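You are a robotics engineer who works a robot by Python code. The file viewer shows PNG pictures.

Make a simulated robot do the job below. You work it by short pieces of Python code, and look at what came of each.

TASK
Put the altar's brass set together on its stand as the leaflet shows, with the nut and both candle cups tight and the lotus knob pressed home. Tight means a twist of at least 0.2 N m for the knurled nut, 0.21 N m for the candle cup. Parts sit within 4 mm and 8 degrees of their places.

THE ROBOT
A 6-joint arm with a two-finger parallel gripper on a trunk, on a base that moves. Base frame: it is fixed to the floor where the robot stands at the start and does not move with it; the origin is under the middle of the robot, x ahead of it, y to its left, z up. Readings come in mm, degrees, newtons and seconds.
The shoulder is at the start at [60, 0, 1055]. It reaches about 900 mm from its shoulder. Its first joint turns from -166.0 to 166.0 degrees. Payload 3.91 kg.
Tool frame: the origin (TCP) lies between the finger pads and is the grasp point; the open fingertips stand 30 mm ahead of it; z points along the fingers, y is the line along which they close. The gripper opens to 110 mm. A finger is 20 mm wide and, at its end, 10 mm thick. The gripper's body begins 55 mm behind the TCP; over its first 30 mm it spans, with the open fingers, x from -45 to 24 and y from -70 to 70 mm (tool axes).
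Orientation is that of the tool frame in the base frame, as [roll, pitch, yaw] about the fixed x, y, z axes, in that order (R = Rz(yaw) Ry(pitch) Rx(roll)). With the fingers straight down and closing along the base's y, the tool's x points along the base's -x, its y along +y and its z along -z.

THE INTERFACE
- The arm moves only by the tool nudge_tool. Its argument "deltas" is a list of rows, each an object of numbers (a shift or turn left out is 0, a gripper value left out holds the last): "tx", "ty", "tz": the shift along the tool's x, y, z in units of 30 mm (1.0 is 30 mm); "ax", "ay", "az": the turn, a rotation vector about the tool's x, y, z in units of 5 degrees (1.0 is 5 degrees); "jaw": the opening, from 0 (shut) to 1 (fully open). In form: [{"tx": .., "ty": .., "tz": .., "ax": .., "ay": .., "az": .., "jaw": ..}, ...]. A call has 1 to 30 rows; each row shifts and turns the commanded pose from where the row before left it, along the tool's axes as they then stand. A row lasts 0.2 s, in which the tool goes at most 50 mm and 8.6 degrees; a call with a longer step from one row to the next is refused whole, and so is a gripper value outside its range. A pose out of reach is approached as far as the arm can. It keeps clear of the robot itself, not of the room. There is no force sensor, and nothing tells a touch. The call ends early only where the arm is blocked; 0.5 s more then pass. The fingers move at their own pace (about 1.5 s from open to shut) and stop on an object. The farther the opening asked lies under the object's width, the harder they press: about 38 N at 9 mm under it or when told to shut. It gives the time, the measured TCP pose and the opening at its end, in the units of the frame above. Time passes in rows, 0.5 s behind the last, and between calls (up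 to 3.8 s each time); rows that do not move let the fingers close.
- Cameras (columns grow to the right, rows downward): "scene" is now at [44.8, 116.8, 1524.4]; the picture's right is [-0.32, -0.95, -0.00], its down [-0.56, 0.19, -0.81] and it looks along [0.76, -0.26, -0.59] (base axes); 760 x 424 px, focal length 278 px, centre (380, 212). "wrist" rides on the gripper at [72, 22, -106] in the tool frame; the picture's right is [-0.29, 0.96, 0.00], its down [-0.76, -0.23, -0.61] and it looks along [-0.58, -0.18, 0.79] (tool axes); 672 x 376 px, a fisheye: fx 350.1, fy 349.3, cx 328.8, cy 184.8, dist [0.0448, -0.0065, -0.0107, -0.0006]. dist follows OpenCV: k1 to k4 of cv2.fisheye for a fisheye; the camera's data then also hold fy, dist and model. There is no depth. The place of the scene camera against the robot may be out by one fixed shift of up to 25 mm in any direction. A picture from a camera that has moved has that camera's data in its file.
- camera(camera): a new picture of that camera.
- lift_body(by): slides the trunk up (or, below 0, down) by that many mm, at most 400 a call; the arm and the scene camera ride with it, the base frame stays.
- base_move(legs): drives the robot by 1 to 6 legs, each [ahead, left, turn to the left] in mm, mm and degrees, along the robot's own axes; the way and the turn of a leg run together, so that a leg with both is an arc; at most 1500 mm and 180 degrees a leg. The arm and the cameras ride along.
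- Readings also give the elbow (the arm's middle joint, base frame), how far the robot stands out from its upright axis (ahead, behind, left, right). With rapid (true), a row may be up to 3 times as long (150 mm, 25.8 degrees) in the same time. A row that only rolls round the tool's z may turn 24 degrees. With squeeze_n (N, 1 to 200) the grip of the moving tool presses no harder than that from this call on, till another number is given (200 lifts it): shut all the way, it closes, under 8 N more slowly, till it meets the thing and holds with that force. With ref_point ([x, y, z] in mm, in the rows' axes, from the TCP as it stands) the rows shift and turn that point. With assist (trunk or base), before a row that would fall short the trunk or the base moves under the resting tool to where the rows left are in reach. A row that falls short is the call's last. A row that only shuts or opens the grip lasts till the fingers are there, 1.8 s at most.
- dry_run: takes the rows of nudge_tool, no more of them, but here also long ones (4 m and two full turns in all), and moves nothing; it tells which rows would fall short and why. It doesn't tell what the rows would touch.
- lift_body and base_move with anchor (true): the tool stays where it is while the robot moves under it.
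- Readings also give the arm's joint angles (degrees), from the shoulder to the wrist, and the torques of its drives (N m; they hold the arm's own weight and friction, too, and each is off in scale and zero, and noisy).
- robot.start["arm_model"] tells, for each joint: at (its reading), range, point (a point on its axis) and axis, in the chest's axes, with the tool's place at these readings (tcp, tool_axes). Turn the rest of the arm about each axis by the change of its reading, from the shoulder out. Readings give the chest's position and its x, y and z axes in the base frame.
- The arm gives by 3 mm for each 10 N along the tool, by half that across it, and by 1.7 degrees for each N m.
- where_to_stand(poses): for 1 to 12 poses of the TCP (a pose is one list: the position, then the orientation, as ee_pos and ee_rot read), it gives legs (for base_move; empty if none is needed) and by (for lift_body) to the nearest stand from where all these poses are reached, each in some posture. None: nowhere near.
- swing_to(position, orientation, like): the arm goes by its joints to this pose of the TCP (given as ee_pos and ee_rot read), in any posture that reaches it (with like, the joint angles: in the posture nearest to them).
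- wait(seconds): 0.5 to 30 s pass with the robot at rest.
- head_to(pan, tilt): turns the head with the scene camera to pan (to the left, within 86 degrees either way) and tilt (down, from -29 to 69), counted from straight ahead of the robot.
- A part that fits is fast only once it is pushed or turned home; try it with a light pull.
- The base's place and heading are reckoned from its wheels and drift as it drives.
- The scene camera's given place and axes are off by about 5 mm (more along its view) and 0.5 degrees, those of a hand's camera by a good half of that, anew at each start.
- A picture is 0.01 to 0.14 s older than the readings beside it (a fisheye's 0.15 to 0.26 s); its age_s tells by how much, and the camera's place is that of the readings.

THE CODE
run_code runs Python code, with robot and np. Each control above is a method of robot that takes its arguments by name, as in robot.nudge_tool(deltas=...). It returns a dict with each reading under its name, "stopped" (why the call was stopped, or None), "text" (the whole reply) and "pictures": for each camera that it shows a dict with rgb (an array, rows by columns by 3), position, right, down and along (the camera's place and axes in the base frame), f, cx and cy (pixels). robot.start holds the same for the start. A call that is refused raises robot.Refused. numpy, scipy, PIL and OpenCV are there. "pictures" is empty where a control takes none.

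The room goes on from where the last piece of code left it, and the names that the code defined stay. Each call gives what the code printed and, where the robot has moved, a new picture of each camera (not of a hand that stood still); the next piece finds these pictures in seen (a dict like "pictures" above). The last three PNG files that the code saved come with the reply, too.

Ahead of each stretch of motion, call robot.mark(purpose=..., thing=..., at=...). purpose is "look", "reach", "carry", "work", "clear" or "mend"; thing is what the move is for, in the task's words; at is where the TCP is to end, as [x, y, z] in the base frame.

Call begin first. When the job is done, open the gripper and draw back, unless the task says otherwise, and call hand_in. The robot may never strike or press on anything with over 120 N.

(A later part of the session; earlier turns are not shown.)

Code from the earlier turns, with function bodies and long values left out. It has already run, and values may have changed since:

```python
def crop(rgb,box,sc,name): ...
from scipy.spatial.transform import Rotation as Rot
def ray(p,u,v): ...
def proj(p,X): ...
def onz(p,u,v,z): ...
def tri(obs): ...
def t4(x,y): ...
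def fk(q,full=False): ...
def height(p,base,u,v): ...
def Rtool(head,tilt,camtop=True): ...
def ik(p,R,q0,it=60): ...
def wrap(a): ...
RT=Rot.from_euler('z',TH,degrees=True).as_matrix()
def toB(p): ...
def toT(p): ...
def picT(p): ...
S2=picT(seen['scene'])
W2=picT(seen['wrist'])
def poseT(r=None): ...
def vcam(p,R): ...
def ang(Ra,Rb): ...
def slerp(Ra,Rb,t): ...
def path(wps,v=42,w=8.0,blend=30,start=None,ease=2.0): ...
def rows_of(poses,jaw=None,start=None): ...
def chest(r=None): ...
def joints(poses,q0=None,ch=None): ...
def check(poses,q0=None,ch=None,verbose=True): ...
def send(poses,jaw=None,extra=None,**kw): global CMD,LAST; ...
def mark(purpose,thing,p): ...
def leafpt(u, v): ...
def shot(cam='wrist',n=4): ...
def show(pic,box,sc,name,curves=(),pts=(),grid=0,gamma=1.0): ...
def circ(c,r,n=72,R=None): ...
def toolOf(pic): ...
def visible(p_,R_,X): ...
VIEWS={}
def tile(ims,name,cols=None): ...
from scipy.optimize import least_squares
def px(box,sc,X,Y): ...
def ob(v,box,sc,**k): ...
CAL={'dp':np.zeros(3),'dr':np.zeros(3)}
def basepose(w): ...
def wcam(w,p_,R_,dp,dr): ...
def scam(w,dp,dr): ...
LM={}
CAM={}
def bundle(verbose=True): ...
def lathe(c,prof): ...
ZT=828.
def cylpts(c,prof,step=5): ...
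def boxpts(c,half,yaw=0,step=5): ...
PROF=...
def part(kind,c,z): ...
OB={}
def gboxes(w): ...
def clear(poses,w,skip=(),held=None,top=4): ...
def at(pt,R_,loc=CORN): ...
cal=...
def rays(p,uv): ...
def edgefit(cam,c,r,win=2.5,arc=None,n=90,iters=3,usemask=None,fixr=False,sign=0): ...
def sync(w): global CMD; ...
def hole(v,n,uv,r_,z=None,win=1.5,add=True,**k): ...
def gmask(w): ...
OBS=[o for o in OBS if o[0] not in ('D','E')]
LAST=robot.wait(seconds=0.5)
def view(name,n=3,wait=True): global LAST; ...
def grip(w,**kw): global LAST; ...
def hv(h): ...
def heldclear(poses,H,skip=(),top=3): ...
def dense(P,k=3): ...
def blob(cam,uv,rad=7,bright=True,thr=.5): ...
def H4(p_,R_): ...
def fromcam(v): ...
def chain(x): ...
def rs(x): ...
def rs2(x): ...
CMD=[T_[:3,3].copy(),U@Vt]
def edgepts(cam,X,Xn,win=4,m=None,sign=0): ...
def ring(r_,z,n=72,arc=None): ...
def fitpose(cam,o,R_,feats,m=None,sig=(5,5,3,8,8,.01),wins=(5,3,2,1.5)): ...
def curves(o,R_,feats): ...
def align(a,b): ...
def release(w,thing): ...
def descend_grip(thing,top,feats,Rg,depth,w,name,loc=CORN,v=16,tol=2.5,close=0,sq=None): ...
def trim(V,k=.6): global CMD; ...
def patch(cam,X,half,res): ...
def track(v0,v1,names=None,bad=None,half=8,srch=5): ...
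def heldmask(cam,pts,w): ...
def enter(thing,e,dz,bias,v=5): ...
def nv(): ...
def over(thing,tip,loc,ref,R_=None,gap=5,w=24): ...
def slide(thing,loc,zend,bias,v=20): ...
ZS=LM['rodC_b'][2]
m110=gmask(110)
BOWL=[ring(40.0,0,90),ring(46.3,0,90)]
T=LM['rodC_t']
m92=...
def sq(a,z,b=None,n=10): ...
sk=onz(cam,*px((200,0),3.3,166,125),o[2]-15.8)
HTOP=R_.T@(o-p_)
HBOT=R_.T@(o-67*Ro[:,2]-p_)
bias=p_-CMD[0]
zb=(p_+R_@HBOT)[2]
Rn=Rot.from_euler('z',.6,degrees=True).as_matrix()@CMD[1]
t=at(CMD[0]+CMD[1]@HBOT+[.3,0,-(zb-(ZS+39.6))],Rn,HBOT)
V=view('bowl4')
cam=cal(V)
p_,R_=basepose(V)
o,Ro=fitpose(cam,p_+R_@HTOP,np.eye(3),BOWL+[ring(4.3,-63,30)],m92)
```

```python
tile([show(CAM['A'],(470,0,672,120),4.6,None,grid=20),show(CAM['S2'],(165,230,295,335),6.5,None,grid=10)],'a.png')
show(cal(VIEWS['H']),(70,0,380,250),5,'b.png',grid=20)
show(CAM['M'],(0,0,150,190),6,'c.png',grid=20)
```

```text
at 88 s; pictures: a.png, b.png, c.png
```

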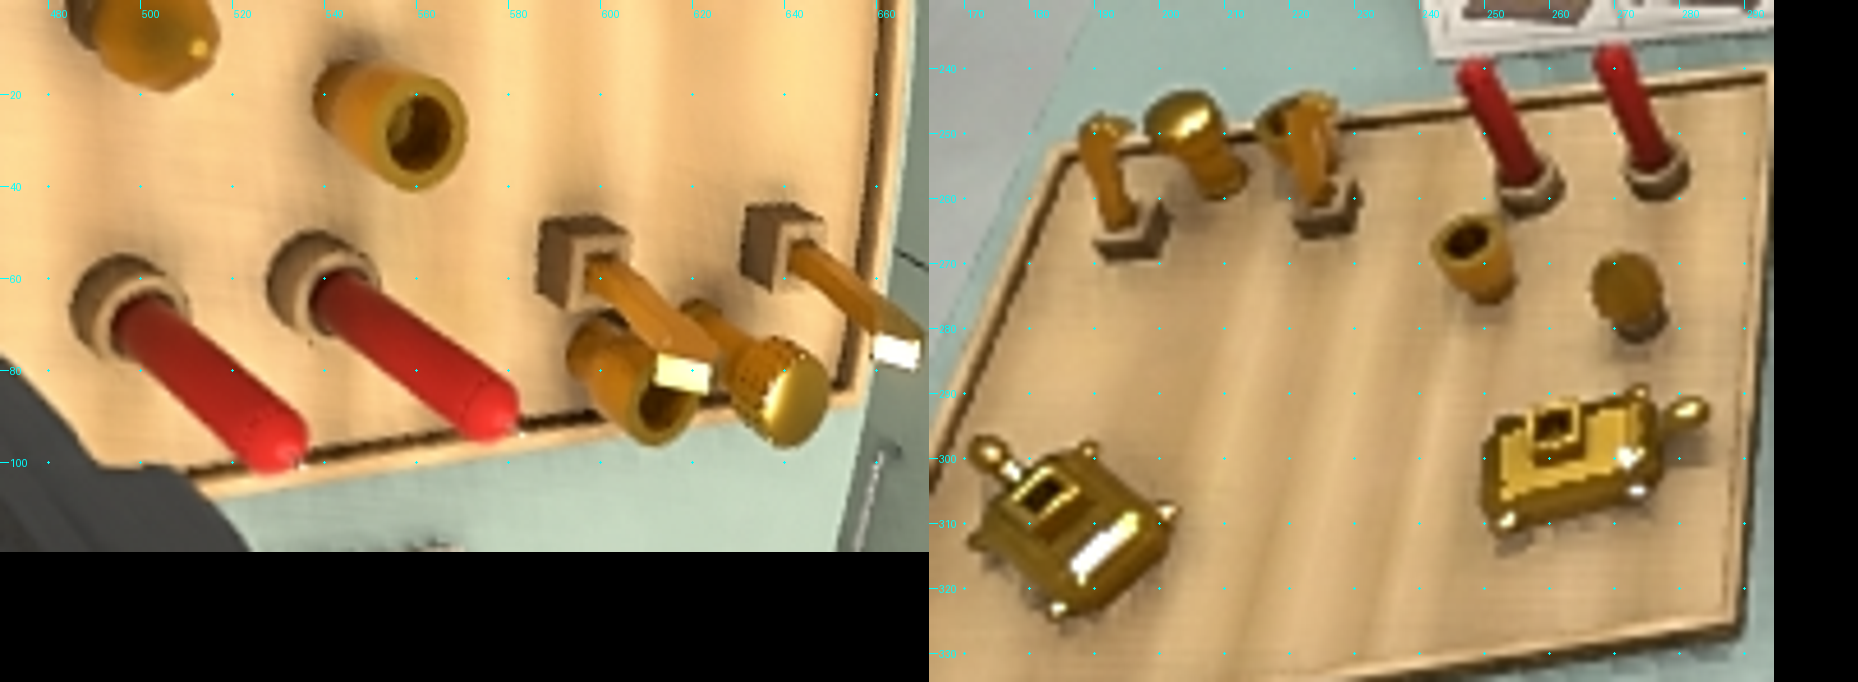

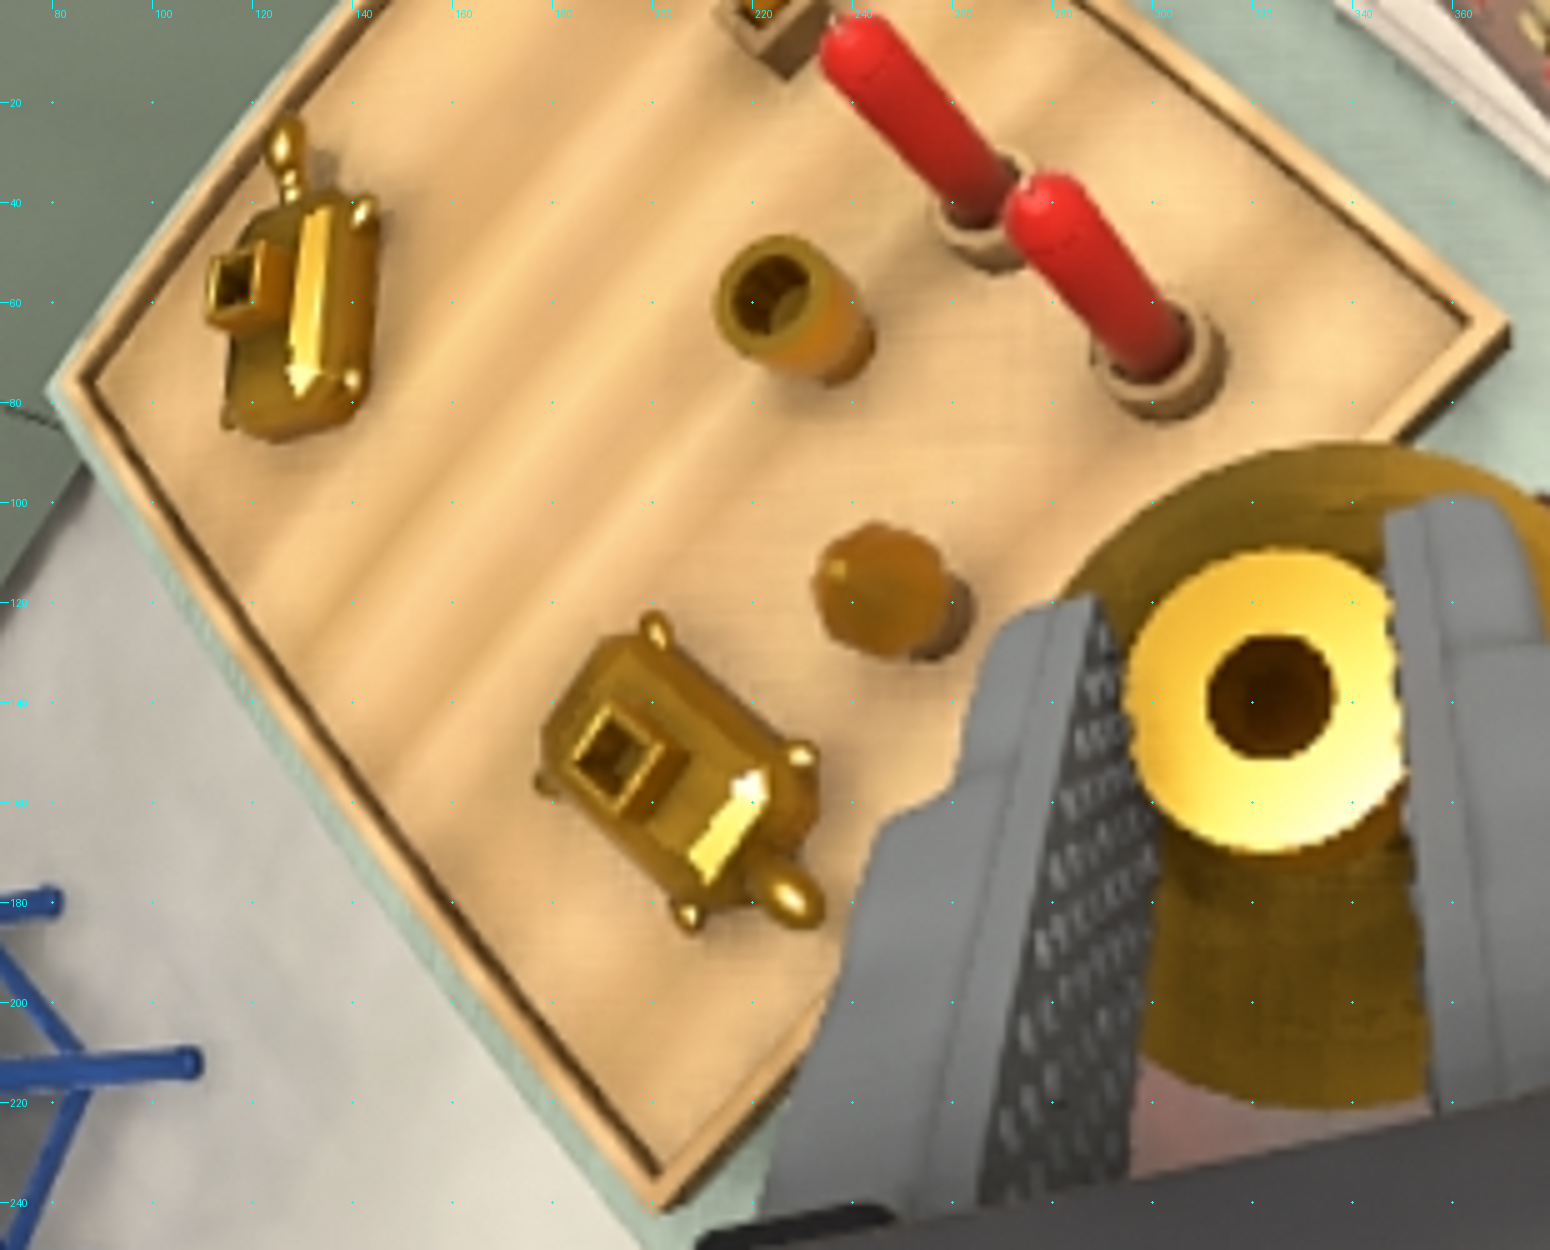

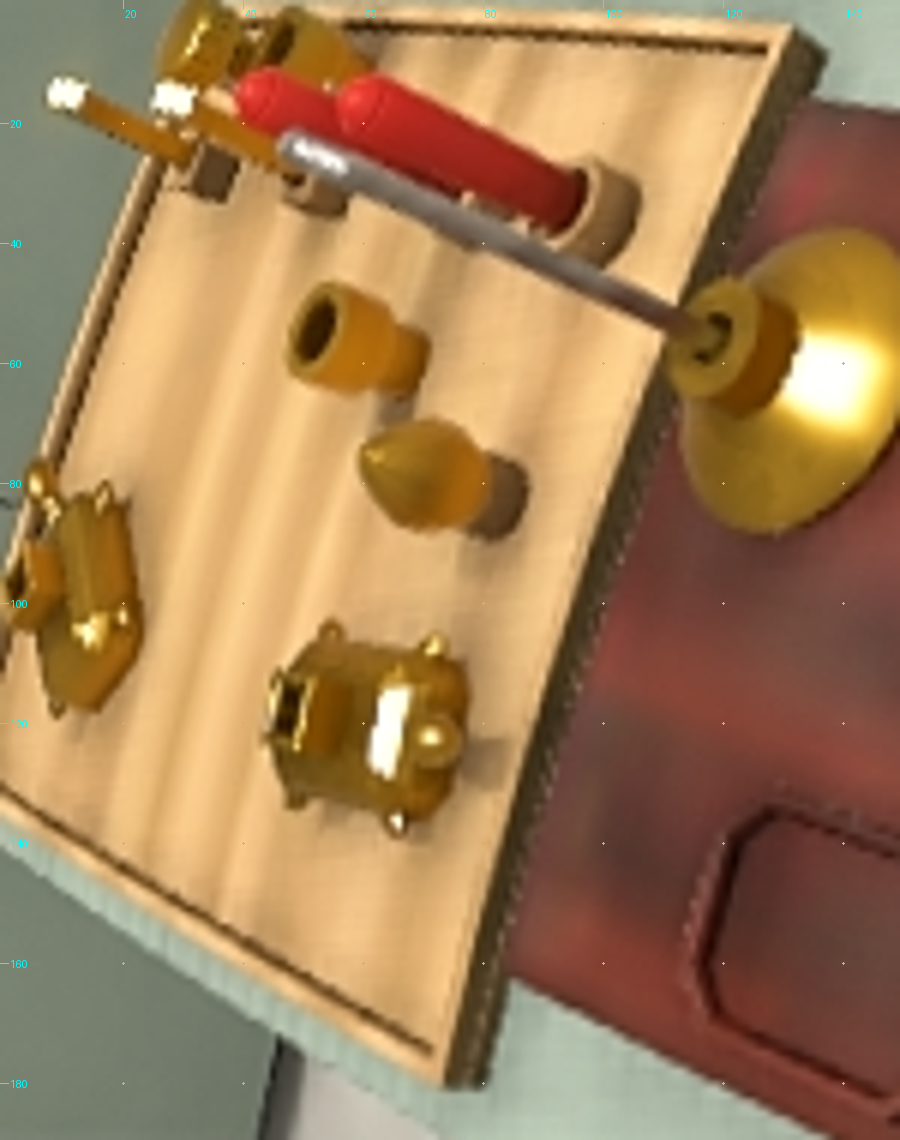

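```python
ob('A',(470,0),4.6,nut=(797,392),cupA=(419,134),cupB=(662,405),ear1=(897,354),ear2=(684,374),can1=(497,415),can2=(277,446),knob=(199,47),e1b=(796,250),e2b=(598,268))
ob('S2',(165-929/6.5,230),6.5,nut=(1183,110),cupA=(1466,239),ear1=(1101,123),ear2=(1313,102),can1=(1472,66),can2=(1611,50),tur1=(1043,491),tur2=(1553,422),e1b=(1128,224),e2b=(1324,197))
ob('H',(70,0),5,cupA=(770,294),can1=(853,45),can2=(1040,203),knob=(836,568),tur1=(235,279),tur2=(612,757))
ob('M',(0,0),6,cupA=(316,330),cupB=(279,43),ear1=(66,93),ear2=(172,99),knob=(368,460),tur2=(290,708),can2=(355,100),nut=(183,38))
bundle()
```

```text
cal [-2.27, 1.37, 0.18, -0.21, 0.12, -0.29, 0.91, -1.39] sd [0.55, 0.33, 1.02, 0.08, 0.06, 0.06, 0.43, 0.81]
A [0.18, 0.2, -0.13, 0.08, 0.0, 0.02]
B [-0.4, -0.47, -0.1, -0.01, 0.02, 0.0]
E2 [-0.16, 0.15, 0.26, 0.01, -0.0, 0.05]
F [-0.04, 0.21, -0.11, 0.03, 0.02, -0.01]
H [-0.06, -0.01, 0.0, 0.0, -0.0, 0.01]
K [0.29, -0.04, -0.03, -0.01, -0.01, -0.01]
M [0.19, 0.09, -0.1, 0.04, 0.01, 0.01]
N [-0.43, -0.13, 0.11, -0.02, 0.03, -0.0]
R [0.01, 0.03, 0.26, 0.04, 0.01, -0.03]
S2 [4.21, 1.45, -18.03, -0.27, 0.56, -0.12]
W2 [0.21, 0.04, 0.12, -0.02, -0.03, -0.03]
bowl0 [-0.05, 0.24, -0.0, -0.0, 0.01, -0.01]
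v1 [0.22, -0.35, -0.24, -0.05, -0.03, 0.05]
bfoot [ 688.6 -209.8  868.3] [0.5 0.5 1.2]
can1 [690.1 398.1 915.5] [0.9 1.6 2.1]
can2 [690.2 343.2 916. ] [0.7 1.1 1.7]
cupA [643.1 408.4 863.5] [0.7 1.4 2. ]
cupB [722.5 497.3 862.6] [1.5 3.  2.8]
dish1 [ 809.2 -202.4  848.3] [0.6 0.6 1.2]
dish2 [ 770.5 -327.5  848.2] [0.6 0.5 1.2]
e1b [688.2 561.4 844.6] [2.  3.7 3.8]
e2b [688.  480.7 847.1] [2.1 3.3 4.2]
ear1 [691.9 545.2 904.9] [1.3 2.7 2.3]
ear2 [690.7 462.9 906. ] [1.1 2.1 2.1]
foot1 [ 816.1 -435.6  858.3] [0.7 0.4 1.4]
foot2 [ 665.5 -329.6  858.3] [0.6 0.6 1.4]
knob [615.3 344.9 875.1] [0.6 1.2 2. ]
leafBR [772.   40.7 826.4] [0.7 0.5 1.4]
lid [ 533.9 -409.7  874.3] [2.4 1.5 3.8]
nut [716.6 534.8 877.7] [1.5 2.8 2.5]
rim [ 544.5 -248.2  895.8] [0.5 0.5 1.2]
rodC_b [656.6  74.5 853.8] [0.5 0.4 1.2]
rodC_t [656.7  74.5 918.5] [0.4 0.4 1.2]
rodL_b [657.3 220.4 853.7] [0.5 0.5 1.2]
rodL_t [657.2 220.4 996.5] [0.5 0.5 1.1]
rodR_b [655.9 -71.5 854. ] [0.5 0.5 1.2]
rodR_t [655.9 -71.4 996.6] [0.5 0.5 1.1]
sockL [ 546.6 -183.4  879.9] [0.5 0.5 1.1]
sockR [ 543.5 -313.3  879.9] [0.6 0.6 1.1]
standBL [719.9 260.3 853.7] [0.8 0.7 1.2]
standBR [ 718.5 -112.   853.6] [0.5 0.5 1.2]
standFL [514.2 261.3 853.6] [0.9 1.2 1.3]
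standFR [ 512.9 -111.   853.2] [0.5 0.6 1.1]
stem1 [ 887.8 -189.5  908.8] [3.8 2.5 1.7]
stem2 [ 888.8 -245.2  908.8] [1.1 1.8 1.7]
trayFL [ 472.6 -153.4  833.4] [0.5 0.6 1.3]
trayFR [ 479.2 -493.3  833.8] [2.7 3.4 6.2]
tur1 [551.1 541.6 865. ] [1.  2.1 2.3]
tur2 [551.1 360.6 864.9] [0.8 1.2 1.9]
[('A', 'nut', [-0.6, 1.2]), ('S2', 'rodL_t', [-0.5, -1.3]), ('S2', 'standFR', [0.2, 1.0]), ('S2', 'trayFL', [0.0, -1.0]), ('W2', 'leafBR', [-0.2, 0.9])]
at 88 s; pictures: none, as the robot has not moved
```

```python
rimC=np.array([656.8,74.3,961.5]);ZR=rimC[2]
OB['bowl']=np.vstack([part('bowl',rimC,rimC[2]-68)]+[boxpts(rimC+[0,s_*65,-27],np.array([9,9,11.])) for s_ in (-1,1)])
PROF.update(nut=[(8,0),(8,36),(16,38),(16,49),(0,50)],cup=[(9,0),(9,12),(13,14),(13,35),(0,35)],can=[(14,0),(14,12),(8,12),(8,88),(0,88)],knob=[(8,0),(8,12),(14,25),(0,47)])
for n,k in (('nut','nut'),('cupA','cup'),('cupB','cup'),('can1','can'),('can2','can'),('knob','knob')): OB[n]=part(k,LM[n],ZT)
for n,bn in (('ear1','e1b'),('ear2','e2b')):
    b_=LM[bn];OB[n]=np.vstack([boxpts(np.r_[b_[:2],ZT+8],np.array([11,11,8.]))]+[boxpts(b_+(LM[n]-b_)*t_,np.array([5,7,5.])) for t_ in np.linspace(.1,.93,8)])
for n in ('tur1','tur2'): OB[n]=cylpts(LM[n],[(42,ZT),(36,ZT+24),(12,ZT+24),(12,865),(0,865)])
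# finger's outer step, from the picture
cf=wcam(W2,np.zeros(3),np.eye(3),CAL['dp'],CAL['dr'])
for uv in ((463,74.5),(491,101),(507,101),(529,127),(570,170)):
    o_,d_=ray(cf,*uv);print(uv,o_+d_*(10-o_[0])/d_[0])
trim(VIEWS['bowl4'],.4)
Ru=Rtool(100,8);pu=np.array([640,100,1085.])
P=path([(CMD[0]+[0,0,45],CMD[1]),(pu,Ru)],blend=25,v=32)
if check(P) and clear(dense(P),110)>3:
    release(110,"bowl");mark("clear","bowl",pu);send(P)
    V=view('bowl5');cam=cal(V)
    o,Ro=fitpose(cam,rimC,np.eye(3),BOWL,m110,sig=(5,5,2,.01,.01,.01));print(o)
    show(cam,(0,0,672,290),2.6,'a.png',curves(o,Ro,BOWL),pts=[LM[k] for k in LM if k[:3] in('rod','sta')]+[rimC+[.3,65,-16],rimC+[-.3,-65,-16]])
```

```text
(463, 74.5) [10.  63.3 28.5]
(491, 101) [10.  64.5  1.2]
(507, 101) [10.  69.7 -1.2]
(529, 127) [ 10.   69.  -19.6]
(570, 170) [ 10.   70.  -42.5]
rows 8 ik True margin [154.  85.  99.  62. 130.  37.  77.] maxstep [2. 2. 0. 4. 6. 6. 2.] end [-10.  30.   0.  72.   8.  78.  88.]
clear [('bowl', (8.2, 'tip', 2)), ('rodR', (56.4, 'neck', 0)), ('rodC', (59.2, 'tip', 0)), ('footC', (64.9, 'tip', 0))]
grip 109.8 None [ 0.3  1.3 -1.9] [-0.32, -19.82, -0.17, -7.31, 0.35, -0.11, -0.08]
t 90.3 at [ 639.   101.6 1084.5] err [-1.   1.6 -0.5] rot [-0.4  0.  -0.1] w 109.8 q [-11.  30.   0.  72.   8.  78.  89.] tq [-0.26, -19.18, -0.04, -9.4, 0.25, -0.14, 0.04]
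bowl5 pic-cmd [-1.   0.4  0.3] [-0.25, -0.04, -0.18]
fit [0.36, -0.43, 0.49, 0.0, 0.0, 0.0] n 180 med px 0.15
[657.2  73.9 962. ]
at 91 s; pictures: scene, wrist, a.png
```

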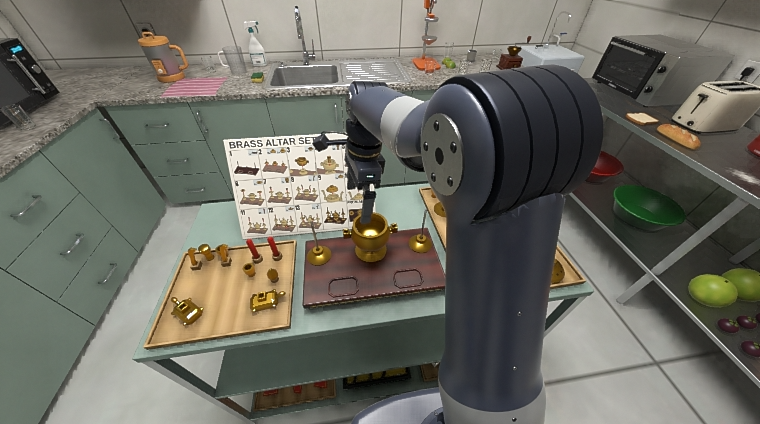

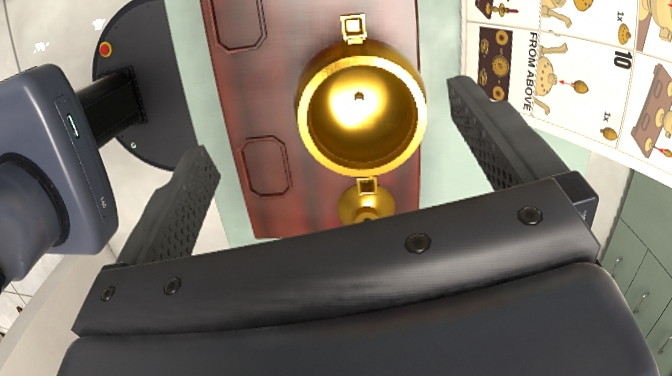

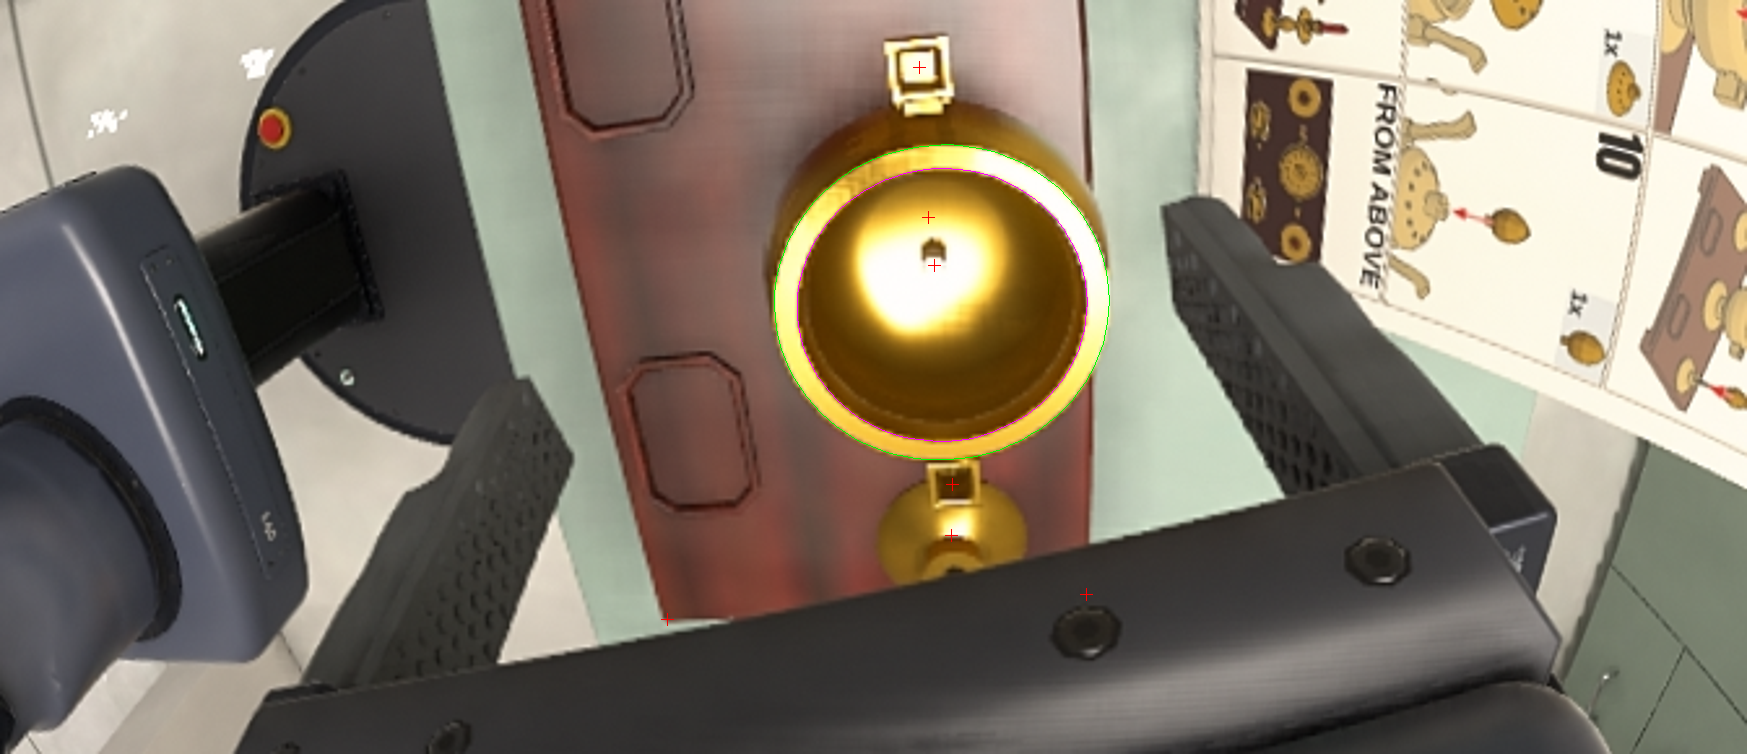

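```python
T0=np.zeros(3)
def toB(p): return RT@np.array(p,float)+T0
def toT(p): return RT.T@(np.array(p,float)-T0)
def picT(p):
    q=dict(p);q['position']=toT(p['position'])
    for k in ('right','down','along'): q[k]=RT.T@np.array(p[k])
    return q
def baseH(r):
    x,y,h=r['robot x, y, heading'];return H4(np.array([x,y,0]),Rot.from_euler('z',h,degrees=True).as_matrix())
def drive(legs,thing,purpose="reach"):
    global LAST,CMD
    b0=baseH(LAST);F=H4(T0,RT);est=F@np.linalg.inv(F)@b0@H4(np.array([legs[0][0],legs[0][1],0]),np.eye(3))@np.linalg.inv(b0)@F@np.r_[CMD[0],1]
    robot.mark(purpose=purpose,thing=thing,at=[round(float(x),1) for x in est[:3]])
    LAST=robot.base_move(legs=legs);print(LAST['stopped'],LAST['time_s'],LAST['robot x, y, heading'],LAST['chest position'])
    M=np.linalg.inv(F)@baseH(LAST)@np.linalg.inv(b0)@F@H4(*CMD);CMD=[M[:3,3],M[:3,:3]];print('reading-cmd',poseT()[0]-CMD[0])
def gboxes(w):
    h=w/2;B=[('body',(-10.5,0,-70),(34.5,70,15)),('neck',(0,0,-150),(48,48,65)),('wrist',(0,0,-215),(62,62,55)),('cam',(78,24,-115),(24,24,24))]
    for sg in (-1,1): B+=[('tip',(0,sg*(h+5),15),(10,5,15)),('fing',(0,sg*(h+7.5),-27.5),(10.5,7.5,27.5))]
    return B
TIP=np.array([0,0,30.])
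nut=LM['nut']
for h in (-20,-30,-40,-50,-60): 
    R_=Rtool(h,0);print(h);clear([(at(nut-[0,0,12],R_,TIP),R_)],44,skip=('nut',))
drive([[0,160,0]],"knurled nut")
```

```text
-20
clear [('cupB', (2.7, 'tip', 0)), ('ear1', (18.5, 'fing', 0)), ('ear2', (23.3, 'tip', 0)), ('tray', (37.7, 'tip', 0))]
-30
clear [('cupB', (2.9, 'tip', 0)), ('ear1', (18.4, 'fing', 0)), ('ear2', (23.3, 'tip', 0)), ('tray', (37.7, 'tip', 0))]
-40
clear [('cupB', (6.3, 'tip', 0)), ('ear1', (14.8, 'fing', 0)), ('ear2', (22.2, 'tip', 0)), ('tray', (37.7, 'tip', 0))]
-50
clear [('cupB', (10.0, 'tip', 0)), ('ear1', (10.7, 'fing', 0)), ('ear2', (22.7, 'tip', 0)), ('tray', (37.7, 'tip', 0))]
-60
clear [('ear1', (6.5, 'fing', 0)), ('cupB', (14.1, 'tip', 0)), ('ear2', (25.4, 'tip', 0)), ('tray', (37.7, 'tip', 0))]
None 92.3 [159.5, 108.5, -19.6] [160.4, 108.3, 1054.5]
reading-cmd [ 1.9 -2.8 -0.2]
at 92 s; pictures: scene, wrist
```

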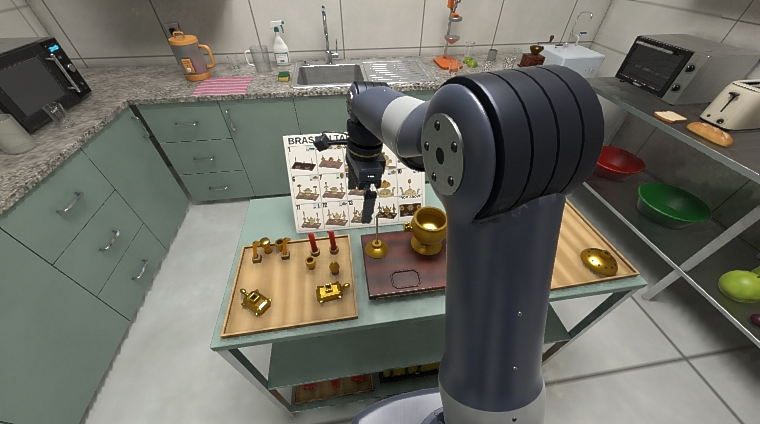

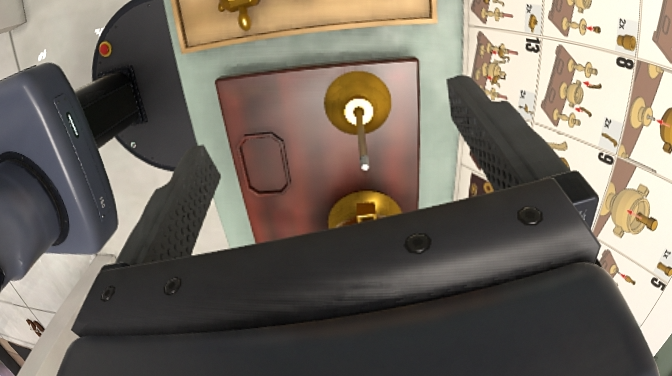

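```python
bundle(False);LM0={k:v.copy() for k,v in LM.items()};OBS_OLD=list(OBS);SC_DP=CAM['S2']['position']-S2['position']
M_=np.stack([S2['right'],S2['down'],S2['along']],1);SC_DR=np.degrees(Rot.from_matrix(np.linalg.inv(M_)@np.stack([CAM['S2'][k] for k in('right','down','along')],1)).as_rotvec())
V=view('r0');cam=cal(V);SS=scam(shot('scene'),SC_DP,SC_DR)
names=[k for k in LM if k[:3] in('rod','sta','lid','tra','tur','cup','can','nut','kno','ear','lea')]
show(cam,(150,0,470,240),5,'a.png',pts=[LM[k] for k in names],grid=20)
show(SS,(210,190,660,345),4.2,'s.png',pts=[LM[k] for k in names])
```

```text
r0 pic-cmd [ 1.3 -0.8 -0.3] [-0.25, -0.15, -0.18]
at 93 s; pictures: scene, wrist, a.png, s.png
```

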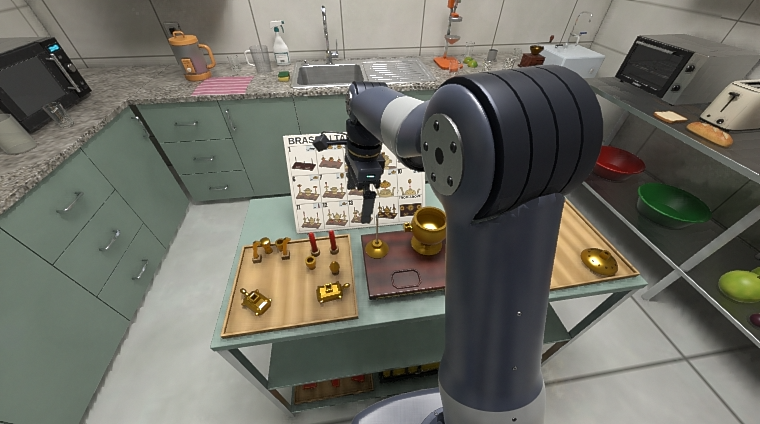

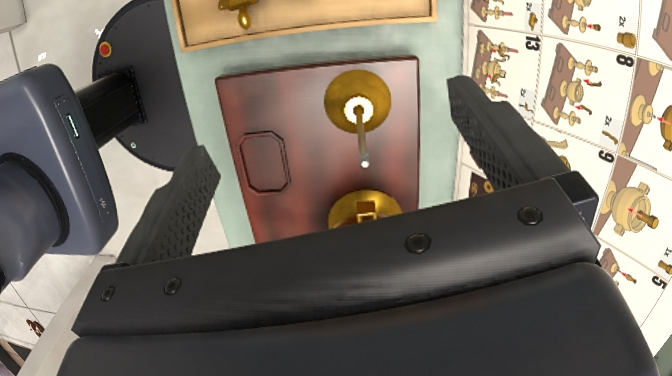

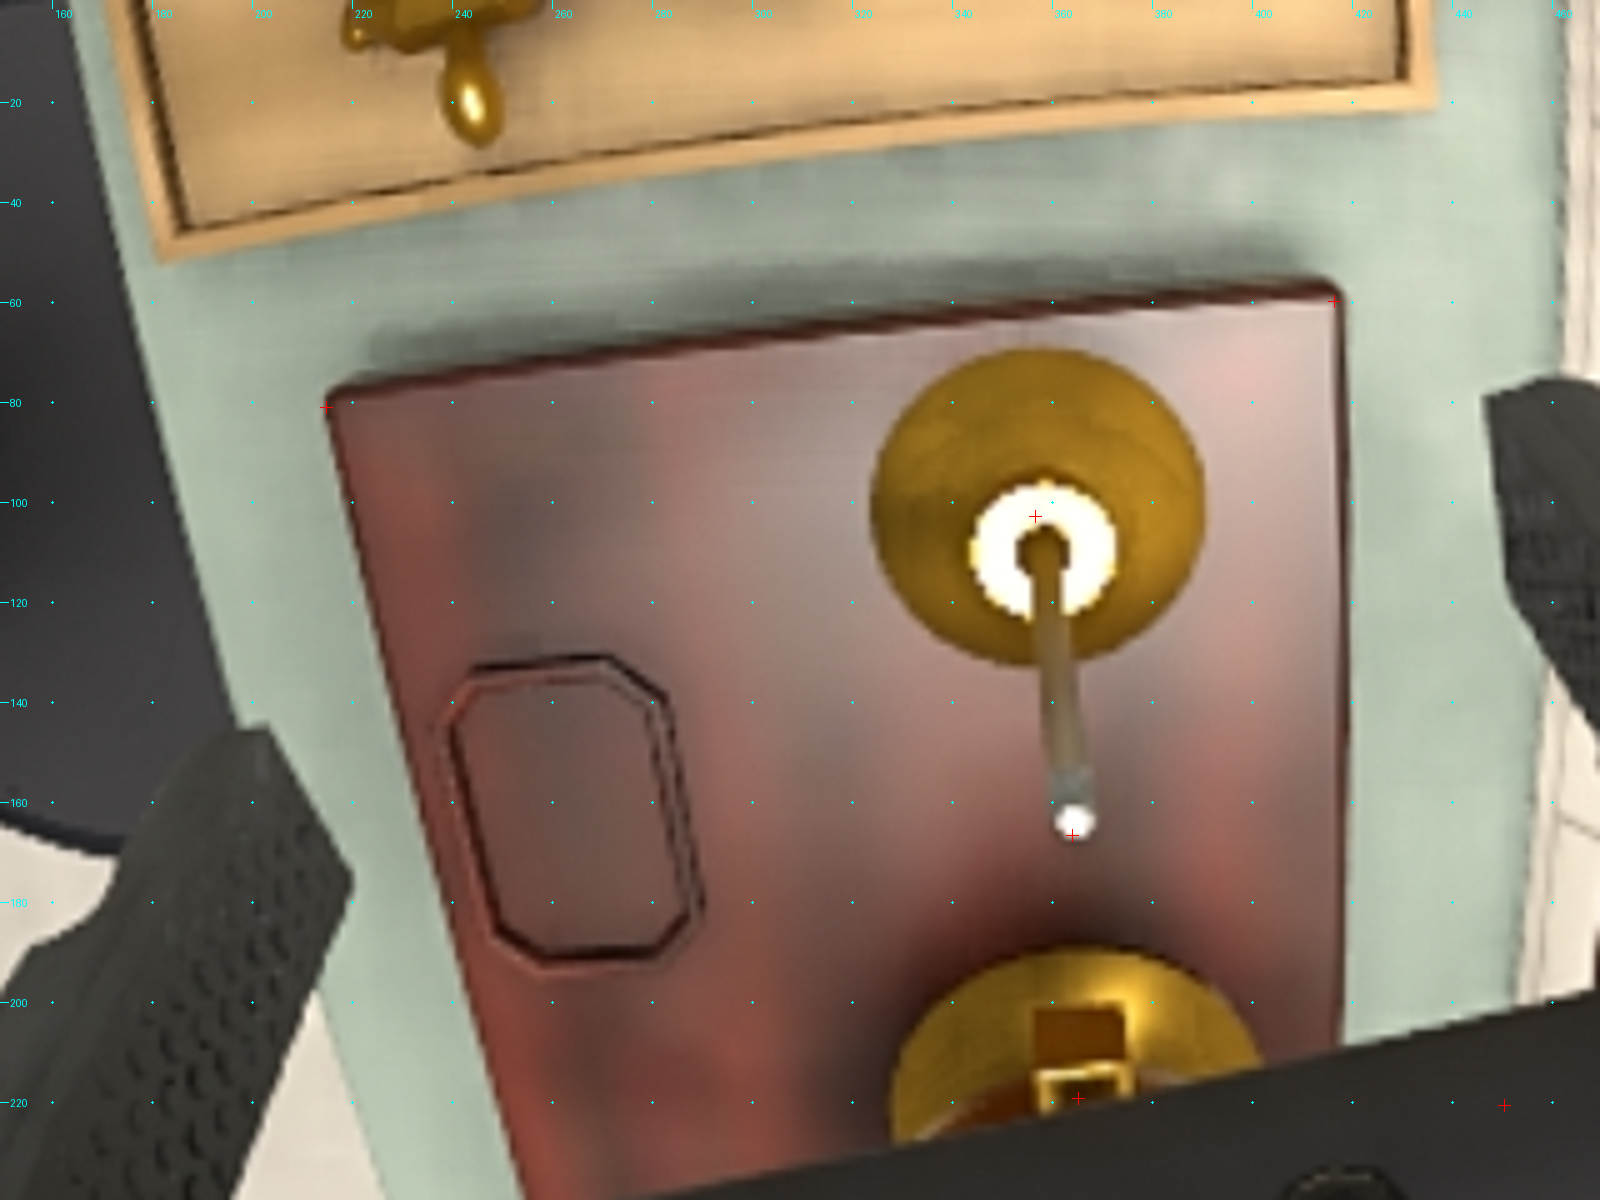

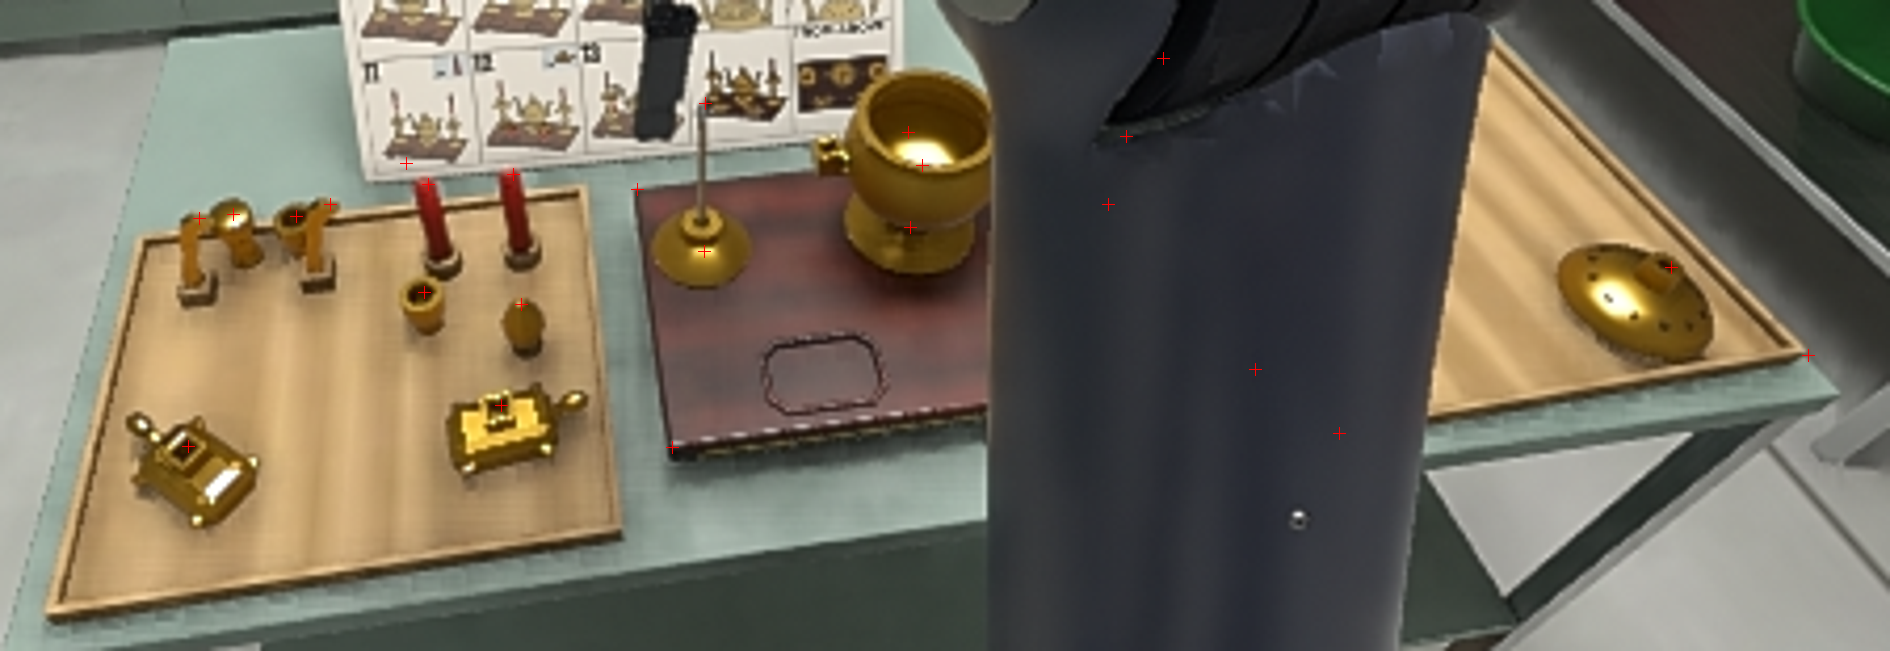

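```python
OBS=[];SESS=['r0']
SIG={k:(.25 if k[:3] in('rod','dis') else .5 if k[:3] in('sta','lea') else 2.0) for k in LM0}
_view2=view
def view(name,n=3,wait=True):
    w=_view2(name,n,wait);SESS.append(name);return w
def rebase(dx,dy,dth):
    global T0,RT,CMD
    c=np.array([650,75,0.]);Rz=Rot.from_euler('z',dth,degrees=True).as_matrix();t=c+[dx,dy,0]-Rz@c
    f=lambda p:Rz@p+t
    RT=RT@Rz.T;T0=T0-RT@t;CMD=[f(CMD[0]),Rz@CMD[1]]
    for n in SESS:
        w=VIEWS[n];w['position']=f(w['position'])
        for k in ('right','down','along'): w[k]=Rz@w[k]
        for k in ('cmd','read'): w[k]=(f(w[k][0]),Rz@w[k][1])
OFFS=np.zeros(3)
def bundle(verbose=False):
    global OFFS
    vs=sorted({o[0] for o in OBS});ls=sorted({o[1] for o in OBS});bp={v:basepose(VIEWS[v]) for v in vs};c=np.array([650,75,0.])
    n0=3+6*len(vs)
    def cams(x):
        Rz=Rot.from_euler('z',x[2],degrees=True).as_matrix();C={}
        for i,v in enumerate(vs):
            d=x[3+6*i:9+6*i];C[v]=wcam(VIEWS[v],Rz@(bp[v][0]-c)+c+[x[0],x[1],0]+d[:3],Rot.from_rotvec(np.radians(d[3:])).as_matrix()@Rz@bp[v][1],CAL['dp'],CAL['dr'])
        return C
    pri=np.array([LM0.get(l,LM[l]) for l in ls]);sg=np.array([np.ones(3)*SIG.get(l,5) for l in ls]);x0=np.r_[np.zeros(n0),pri.ravel()]
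    byv={v:[(ls.index(n),u,w) for vv,n,u,w in OBS if vv==v] for v in vs}
    def res(x,det=False):
        C=cams(x);X=x[n0:].reshape(-1,3);r=[];D=[]
        for v in vs:
            idx=[a[0] for a in byv[v]];e=proj(C[v],X[idx])-np.array([a[1:] for a in byv[v]]);r.append(e.ravel()/.6);D+=[(v,ls[i],ee) for i,ee in zip(idx,e)]
        if det: return D
        return np.concatenate(r+[(x[:3]+OFFS)/[4,4,.25],(x[3:n0].reshape(-1,6)/[.7,.7,.7,.08,.08,.08]).ravel(),((X-pri)/sg).ravel()])
    x=least_squares(res,x0,loss='soft_l1',f_scale=2).x
    CAM.update(cams(x))
    for j,l in enumerate(ls): LM[l]=x[n0+3*j:n0+3*j+3]
    bad=[(v,n,e.round(1).tolist()) for v,n,e in res(x,True) if np.abs(e).max()>1.2]
    rebase(*x[:3]);OFFS=OFFS+x[:3];print('frame',OFFS.round(2).tolist(),'bad',bad)
tp=blob(cam,(364.3,163.6));OBS.append(('r0','rodL_t',tp[0],tp[1]));ob('r0',(150,0),5,standBL=(1338,285),standFL=(329,394))
bundle();trim(VIEWS['r0'],.7)
Rg=Rtool(-47,0);pB=at(LM['nut']+[0,0,42],Rg,TIP)
P=path([(CMD[0]+(pB-CMD[0])*[.45,.45,.1],Rtool(25,3)),(pB+[0,-8,35],Rtool(-42,0)),(pB,Rg)],blend=[60,20],w=8.2,ease=2.5)
if check(P) and clear(dense(P),60)>10:
    mark("reach","knurled nut",pB);r=send(P,jaw={4:46})
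    V=view('n0');cam=cal(V)
    show(cam,(0,0,672,290),2.6,'a.png',pts=[LM[k] for k in names]+[LM['e1b'],LM['e2b'],LM['ear1'],LM['ear2']])
```

```text
frame [-0.66, -2.41, 0.01] bad []
rows 21 ik True margin [128.  49.  99.  23. 156.  27. -90.] maxstep [ 2.  4.  0.  5.  1.  2. 10.] end [-36.  69.   0.  25.   0.  85. 262.]
at 93 s; pictures: none, as the robot has not moved
```

```python
Rg=Rtool(133,0);pB=at(LM['nut']+[0,0,42],Rg,TIP)
P=path([(pB+[-5,-25,75],slerp(CMD[1],Rg,.85)),(pB,Rg)],blend=50,ease=3)
if check(P) and clear(dense(P),[110]*15+[50]*(3*len(P)-15))>10:
    mark("reach","knurled nut",pB);r=send(P,jaw=46)
    V=view('n0');cam=cal(V)
    show(cam,(0,0,672,290),2.6,'a.png',pts=[LM[k] for k in names]+[LM['e1b'],LM['e2b'],LM['ear1'],LM['ear2']])
```

```text
rows 11 ik True margin [128.  49.  99.  23. 156.  26.  83.] maxstep [ 4.  7.  0. 10.  1.  3.  2.] end [-36.  69.   0.  25.   0.  85.  82.]
clear [('ear1', (20.1, 'tip', 32)), ('ear2', (35.0, 'tip', 32)), ('nut', (43.7, 'tip', 32)), ('cupB', (57.4, 'tip', 32))]
t 96.0 at [718.4 531.7 948.4] err [ 1.8 -3.1 -1.3] rot [-0.1  0.1 -0.4] w 46.5 q [-35.  69.   0.  26.   0.  85.  82.] tq [0.19, -30.68, -0.07, -9.37, 0.03, -0.14, -0.11]
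n0 pic-cmd [-1.5 -2.5 -0.9] [-0.03, 0.28, -0.4]
at 97 s; pictures: scene, wrist, a.png
```

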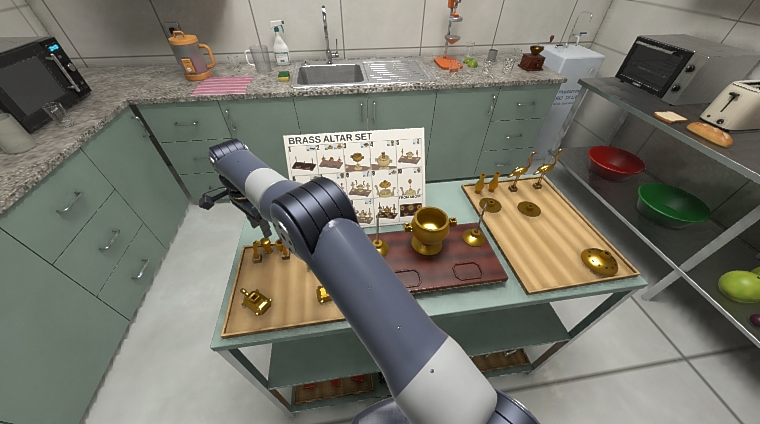

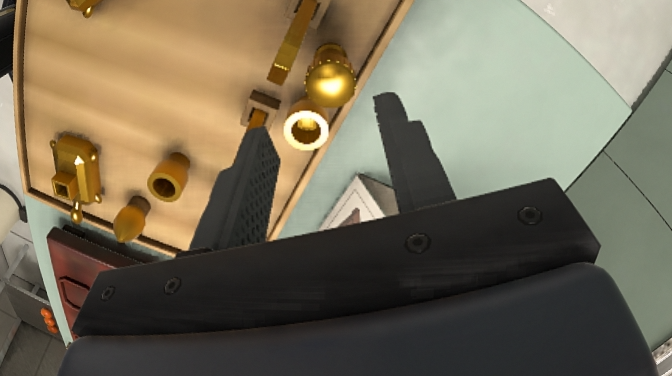

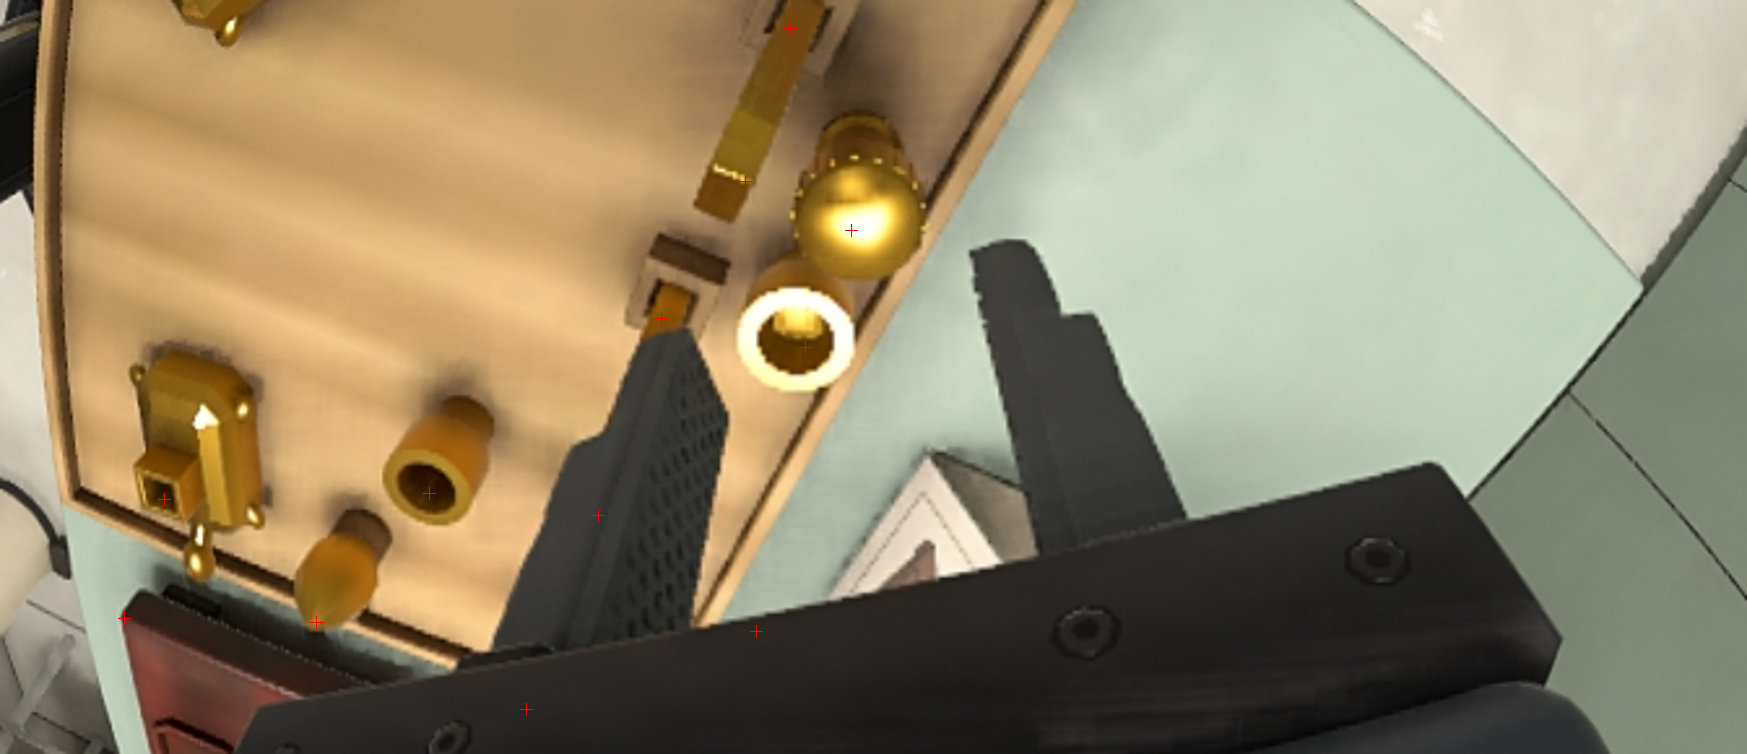

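```python
hole('n0','cupB',(305.5,130),8.5,win=2);hole('n0','cupA',(163.5,186.5),8.5,win=2)
ob('n0',(0,0),2.6,tur2=(158,492),standFL=(123,616))
for k in('cupA','cupB'): SIG[k]=np.array([2,3,1.2])
bundle();cam=CAM['n0'];print({k:LM[k] for k in('cupA','cupB','tur2')},fromcam('n0')[0]-CMD[0])
print(edgefit(cam,LM['cupB'],13.5,1.5),edgefit(cam,LM['cupB'],8.5,1.5))
nb=edgefit(cam,onz(cam,330,59,829),10.5,2,arc=[(70,200)]);print(nb)
c_=nb[0]
tile([show(cam,(270,30,380,160),7,None,lathe(c_,[(10.5,829),(14.5,874),(14.5,862)])+lathe(LM['cupB'],[(13.5,LM['cupB'][2]),(13.5,LM['cupB'][2]-20),(9.5,829)])),show(CAM['A'],(585,50,665,105),12,None,lathe(c_,[(10.5,829),(14.5,874),(14.5,862)])+lathe(LM['cupB'],[(13.5,LM['cupB'][2]),(13.5,LM['cupB'][2]-20),(9.5,829)]))],'a.png')
```

```text
n0 cupB [719.7 497.8 862.6] 9.17 0.12 90
n0 cupA [641.9 409.7 863.5] 9.15 0.12 90
frame [-0.38, -2.72, -0.07] bad []
{'cupA': array([643. , 408.9, 863.4]), 'cupB': array([721. , 497. , 862.5]), 'tur2': array([549.4, 361.8, 864.6])} [ 0.6 -3.  -1. ]
(array([720.9, 497. , 862.5]), 14.21, 0.1, 90) (array([721. , 497. , 862.5]), 9.18, 0.12, 90)
(array([719.9, 534.7, 829. ]), 11.97, 0.11, 32)
at 97 s; pictures: a.png
```

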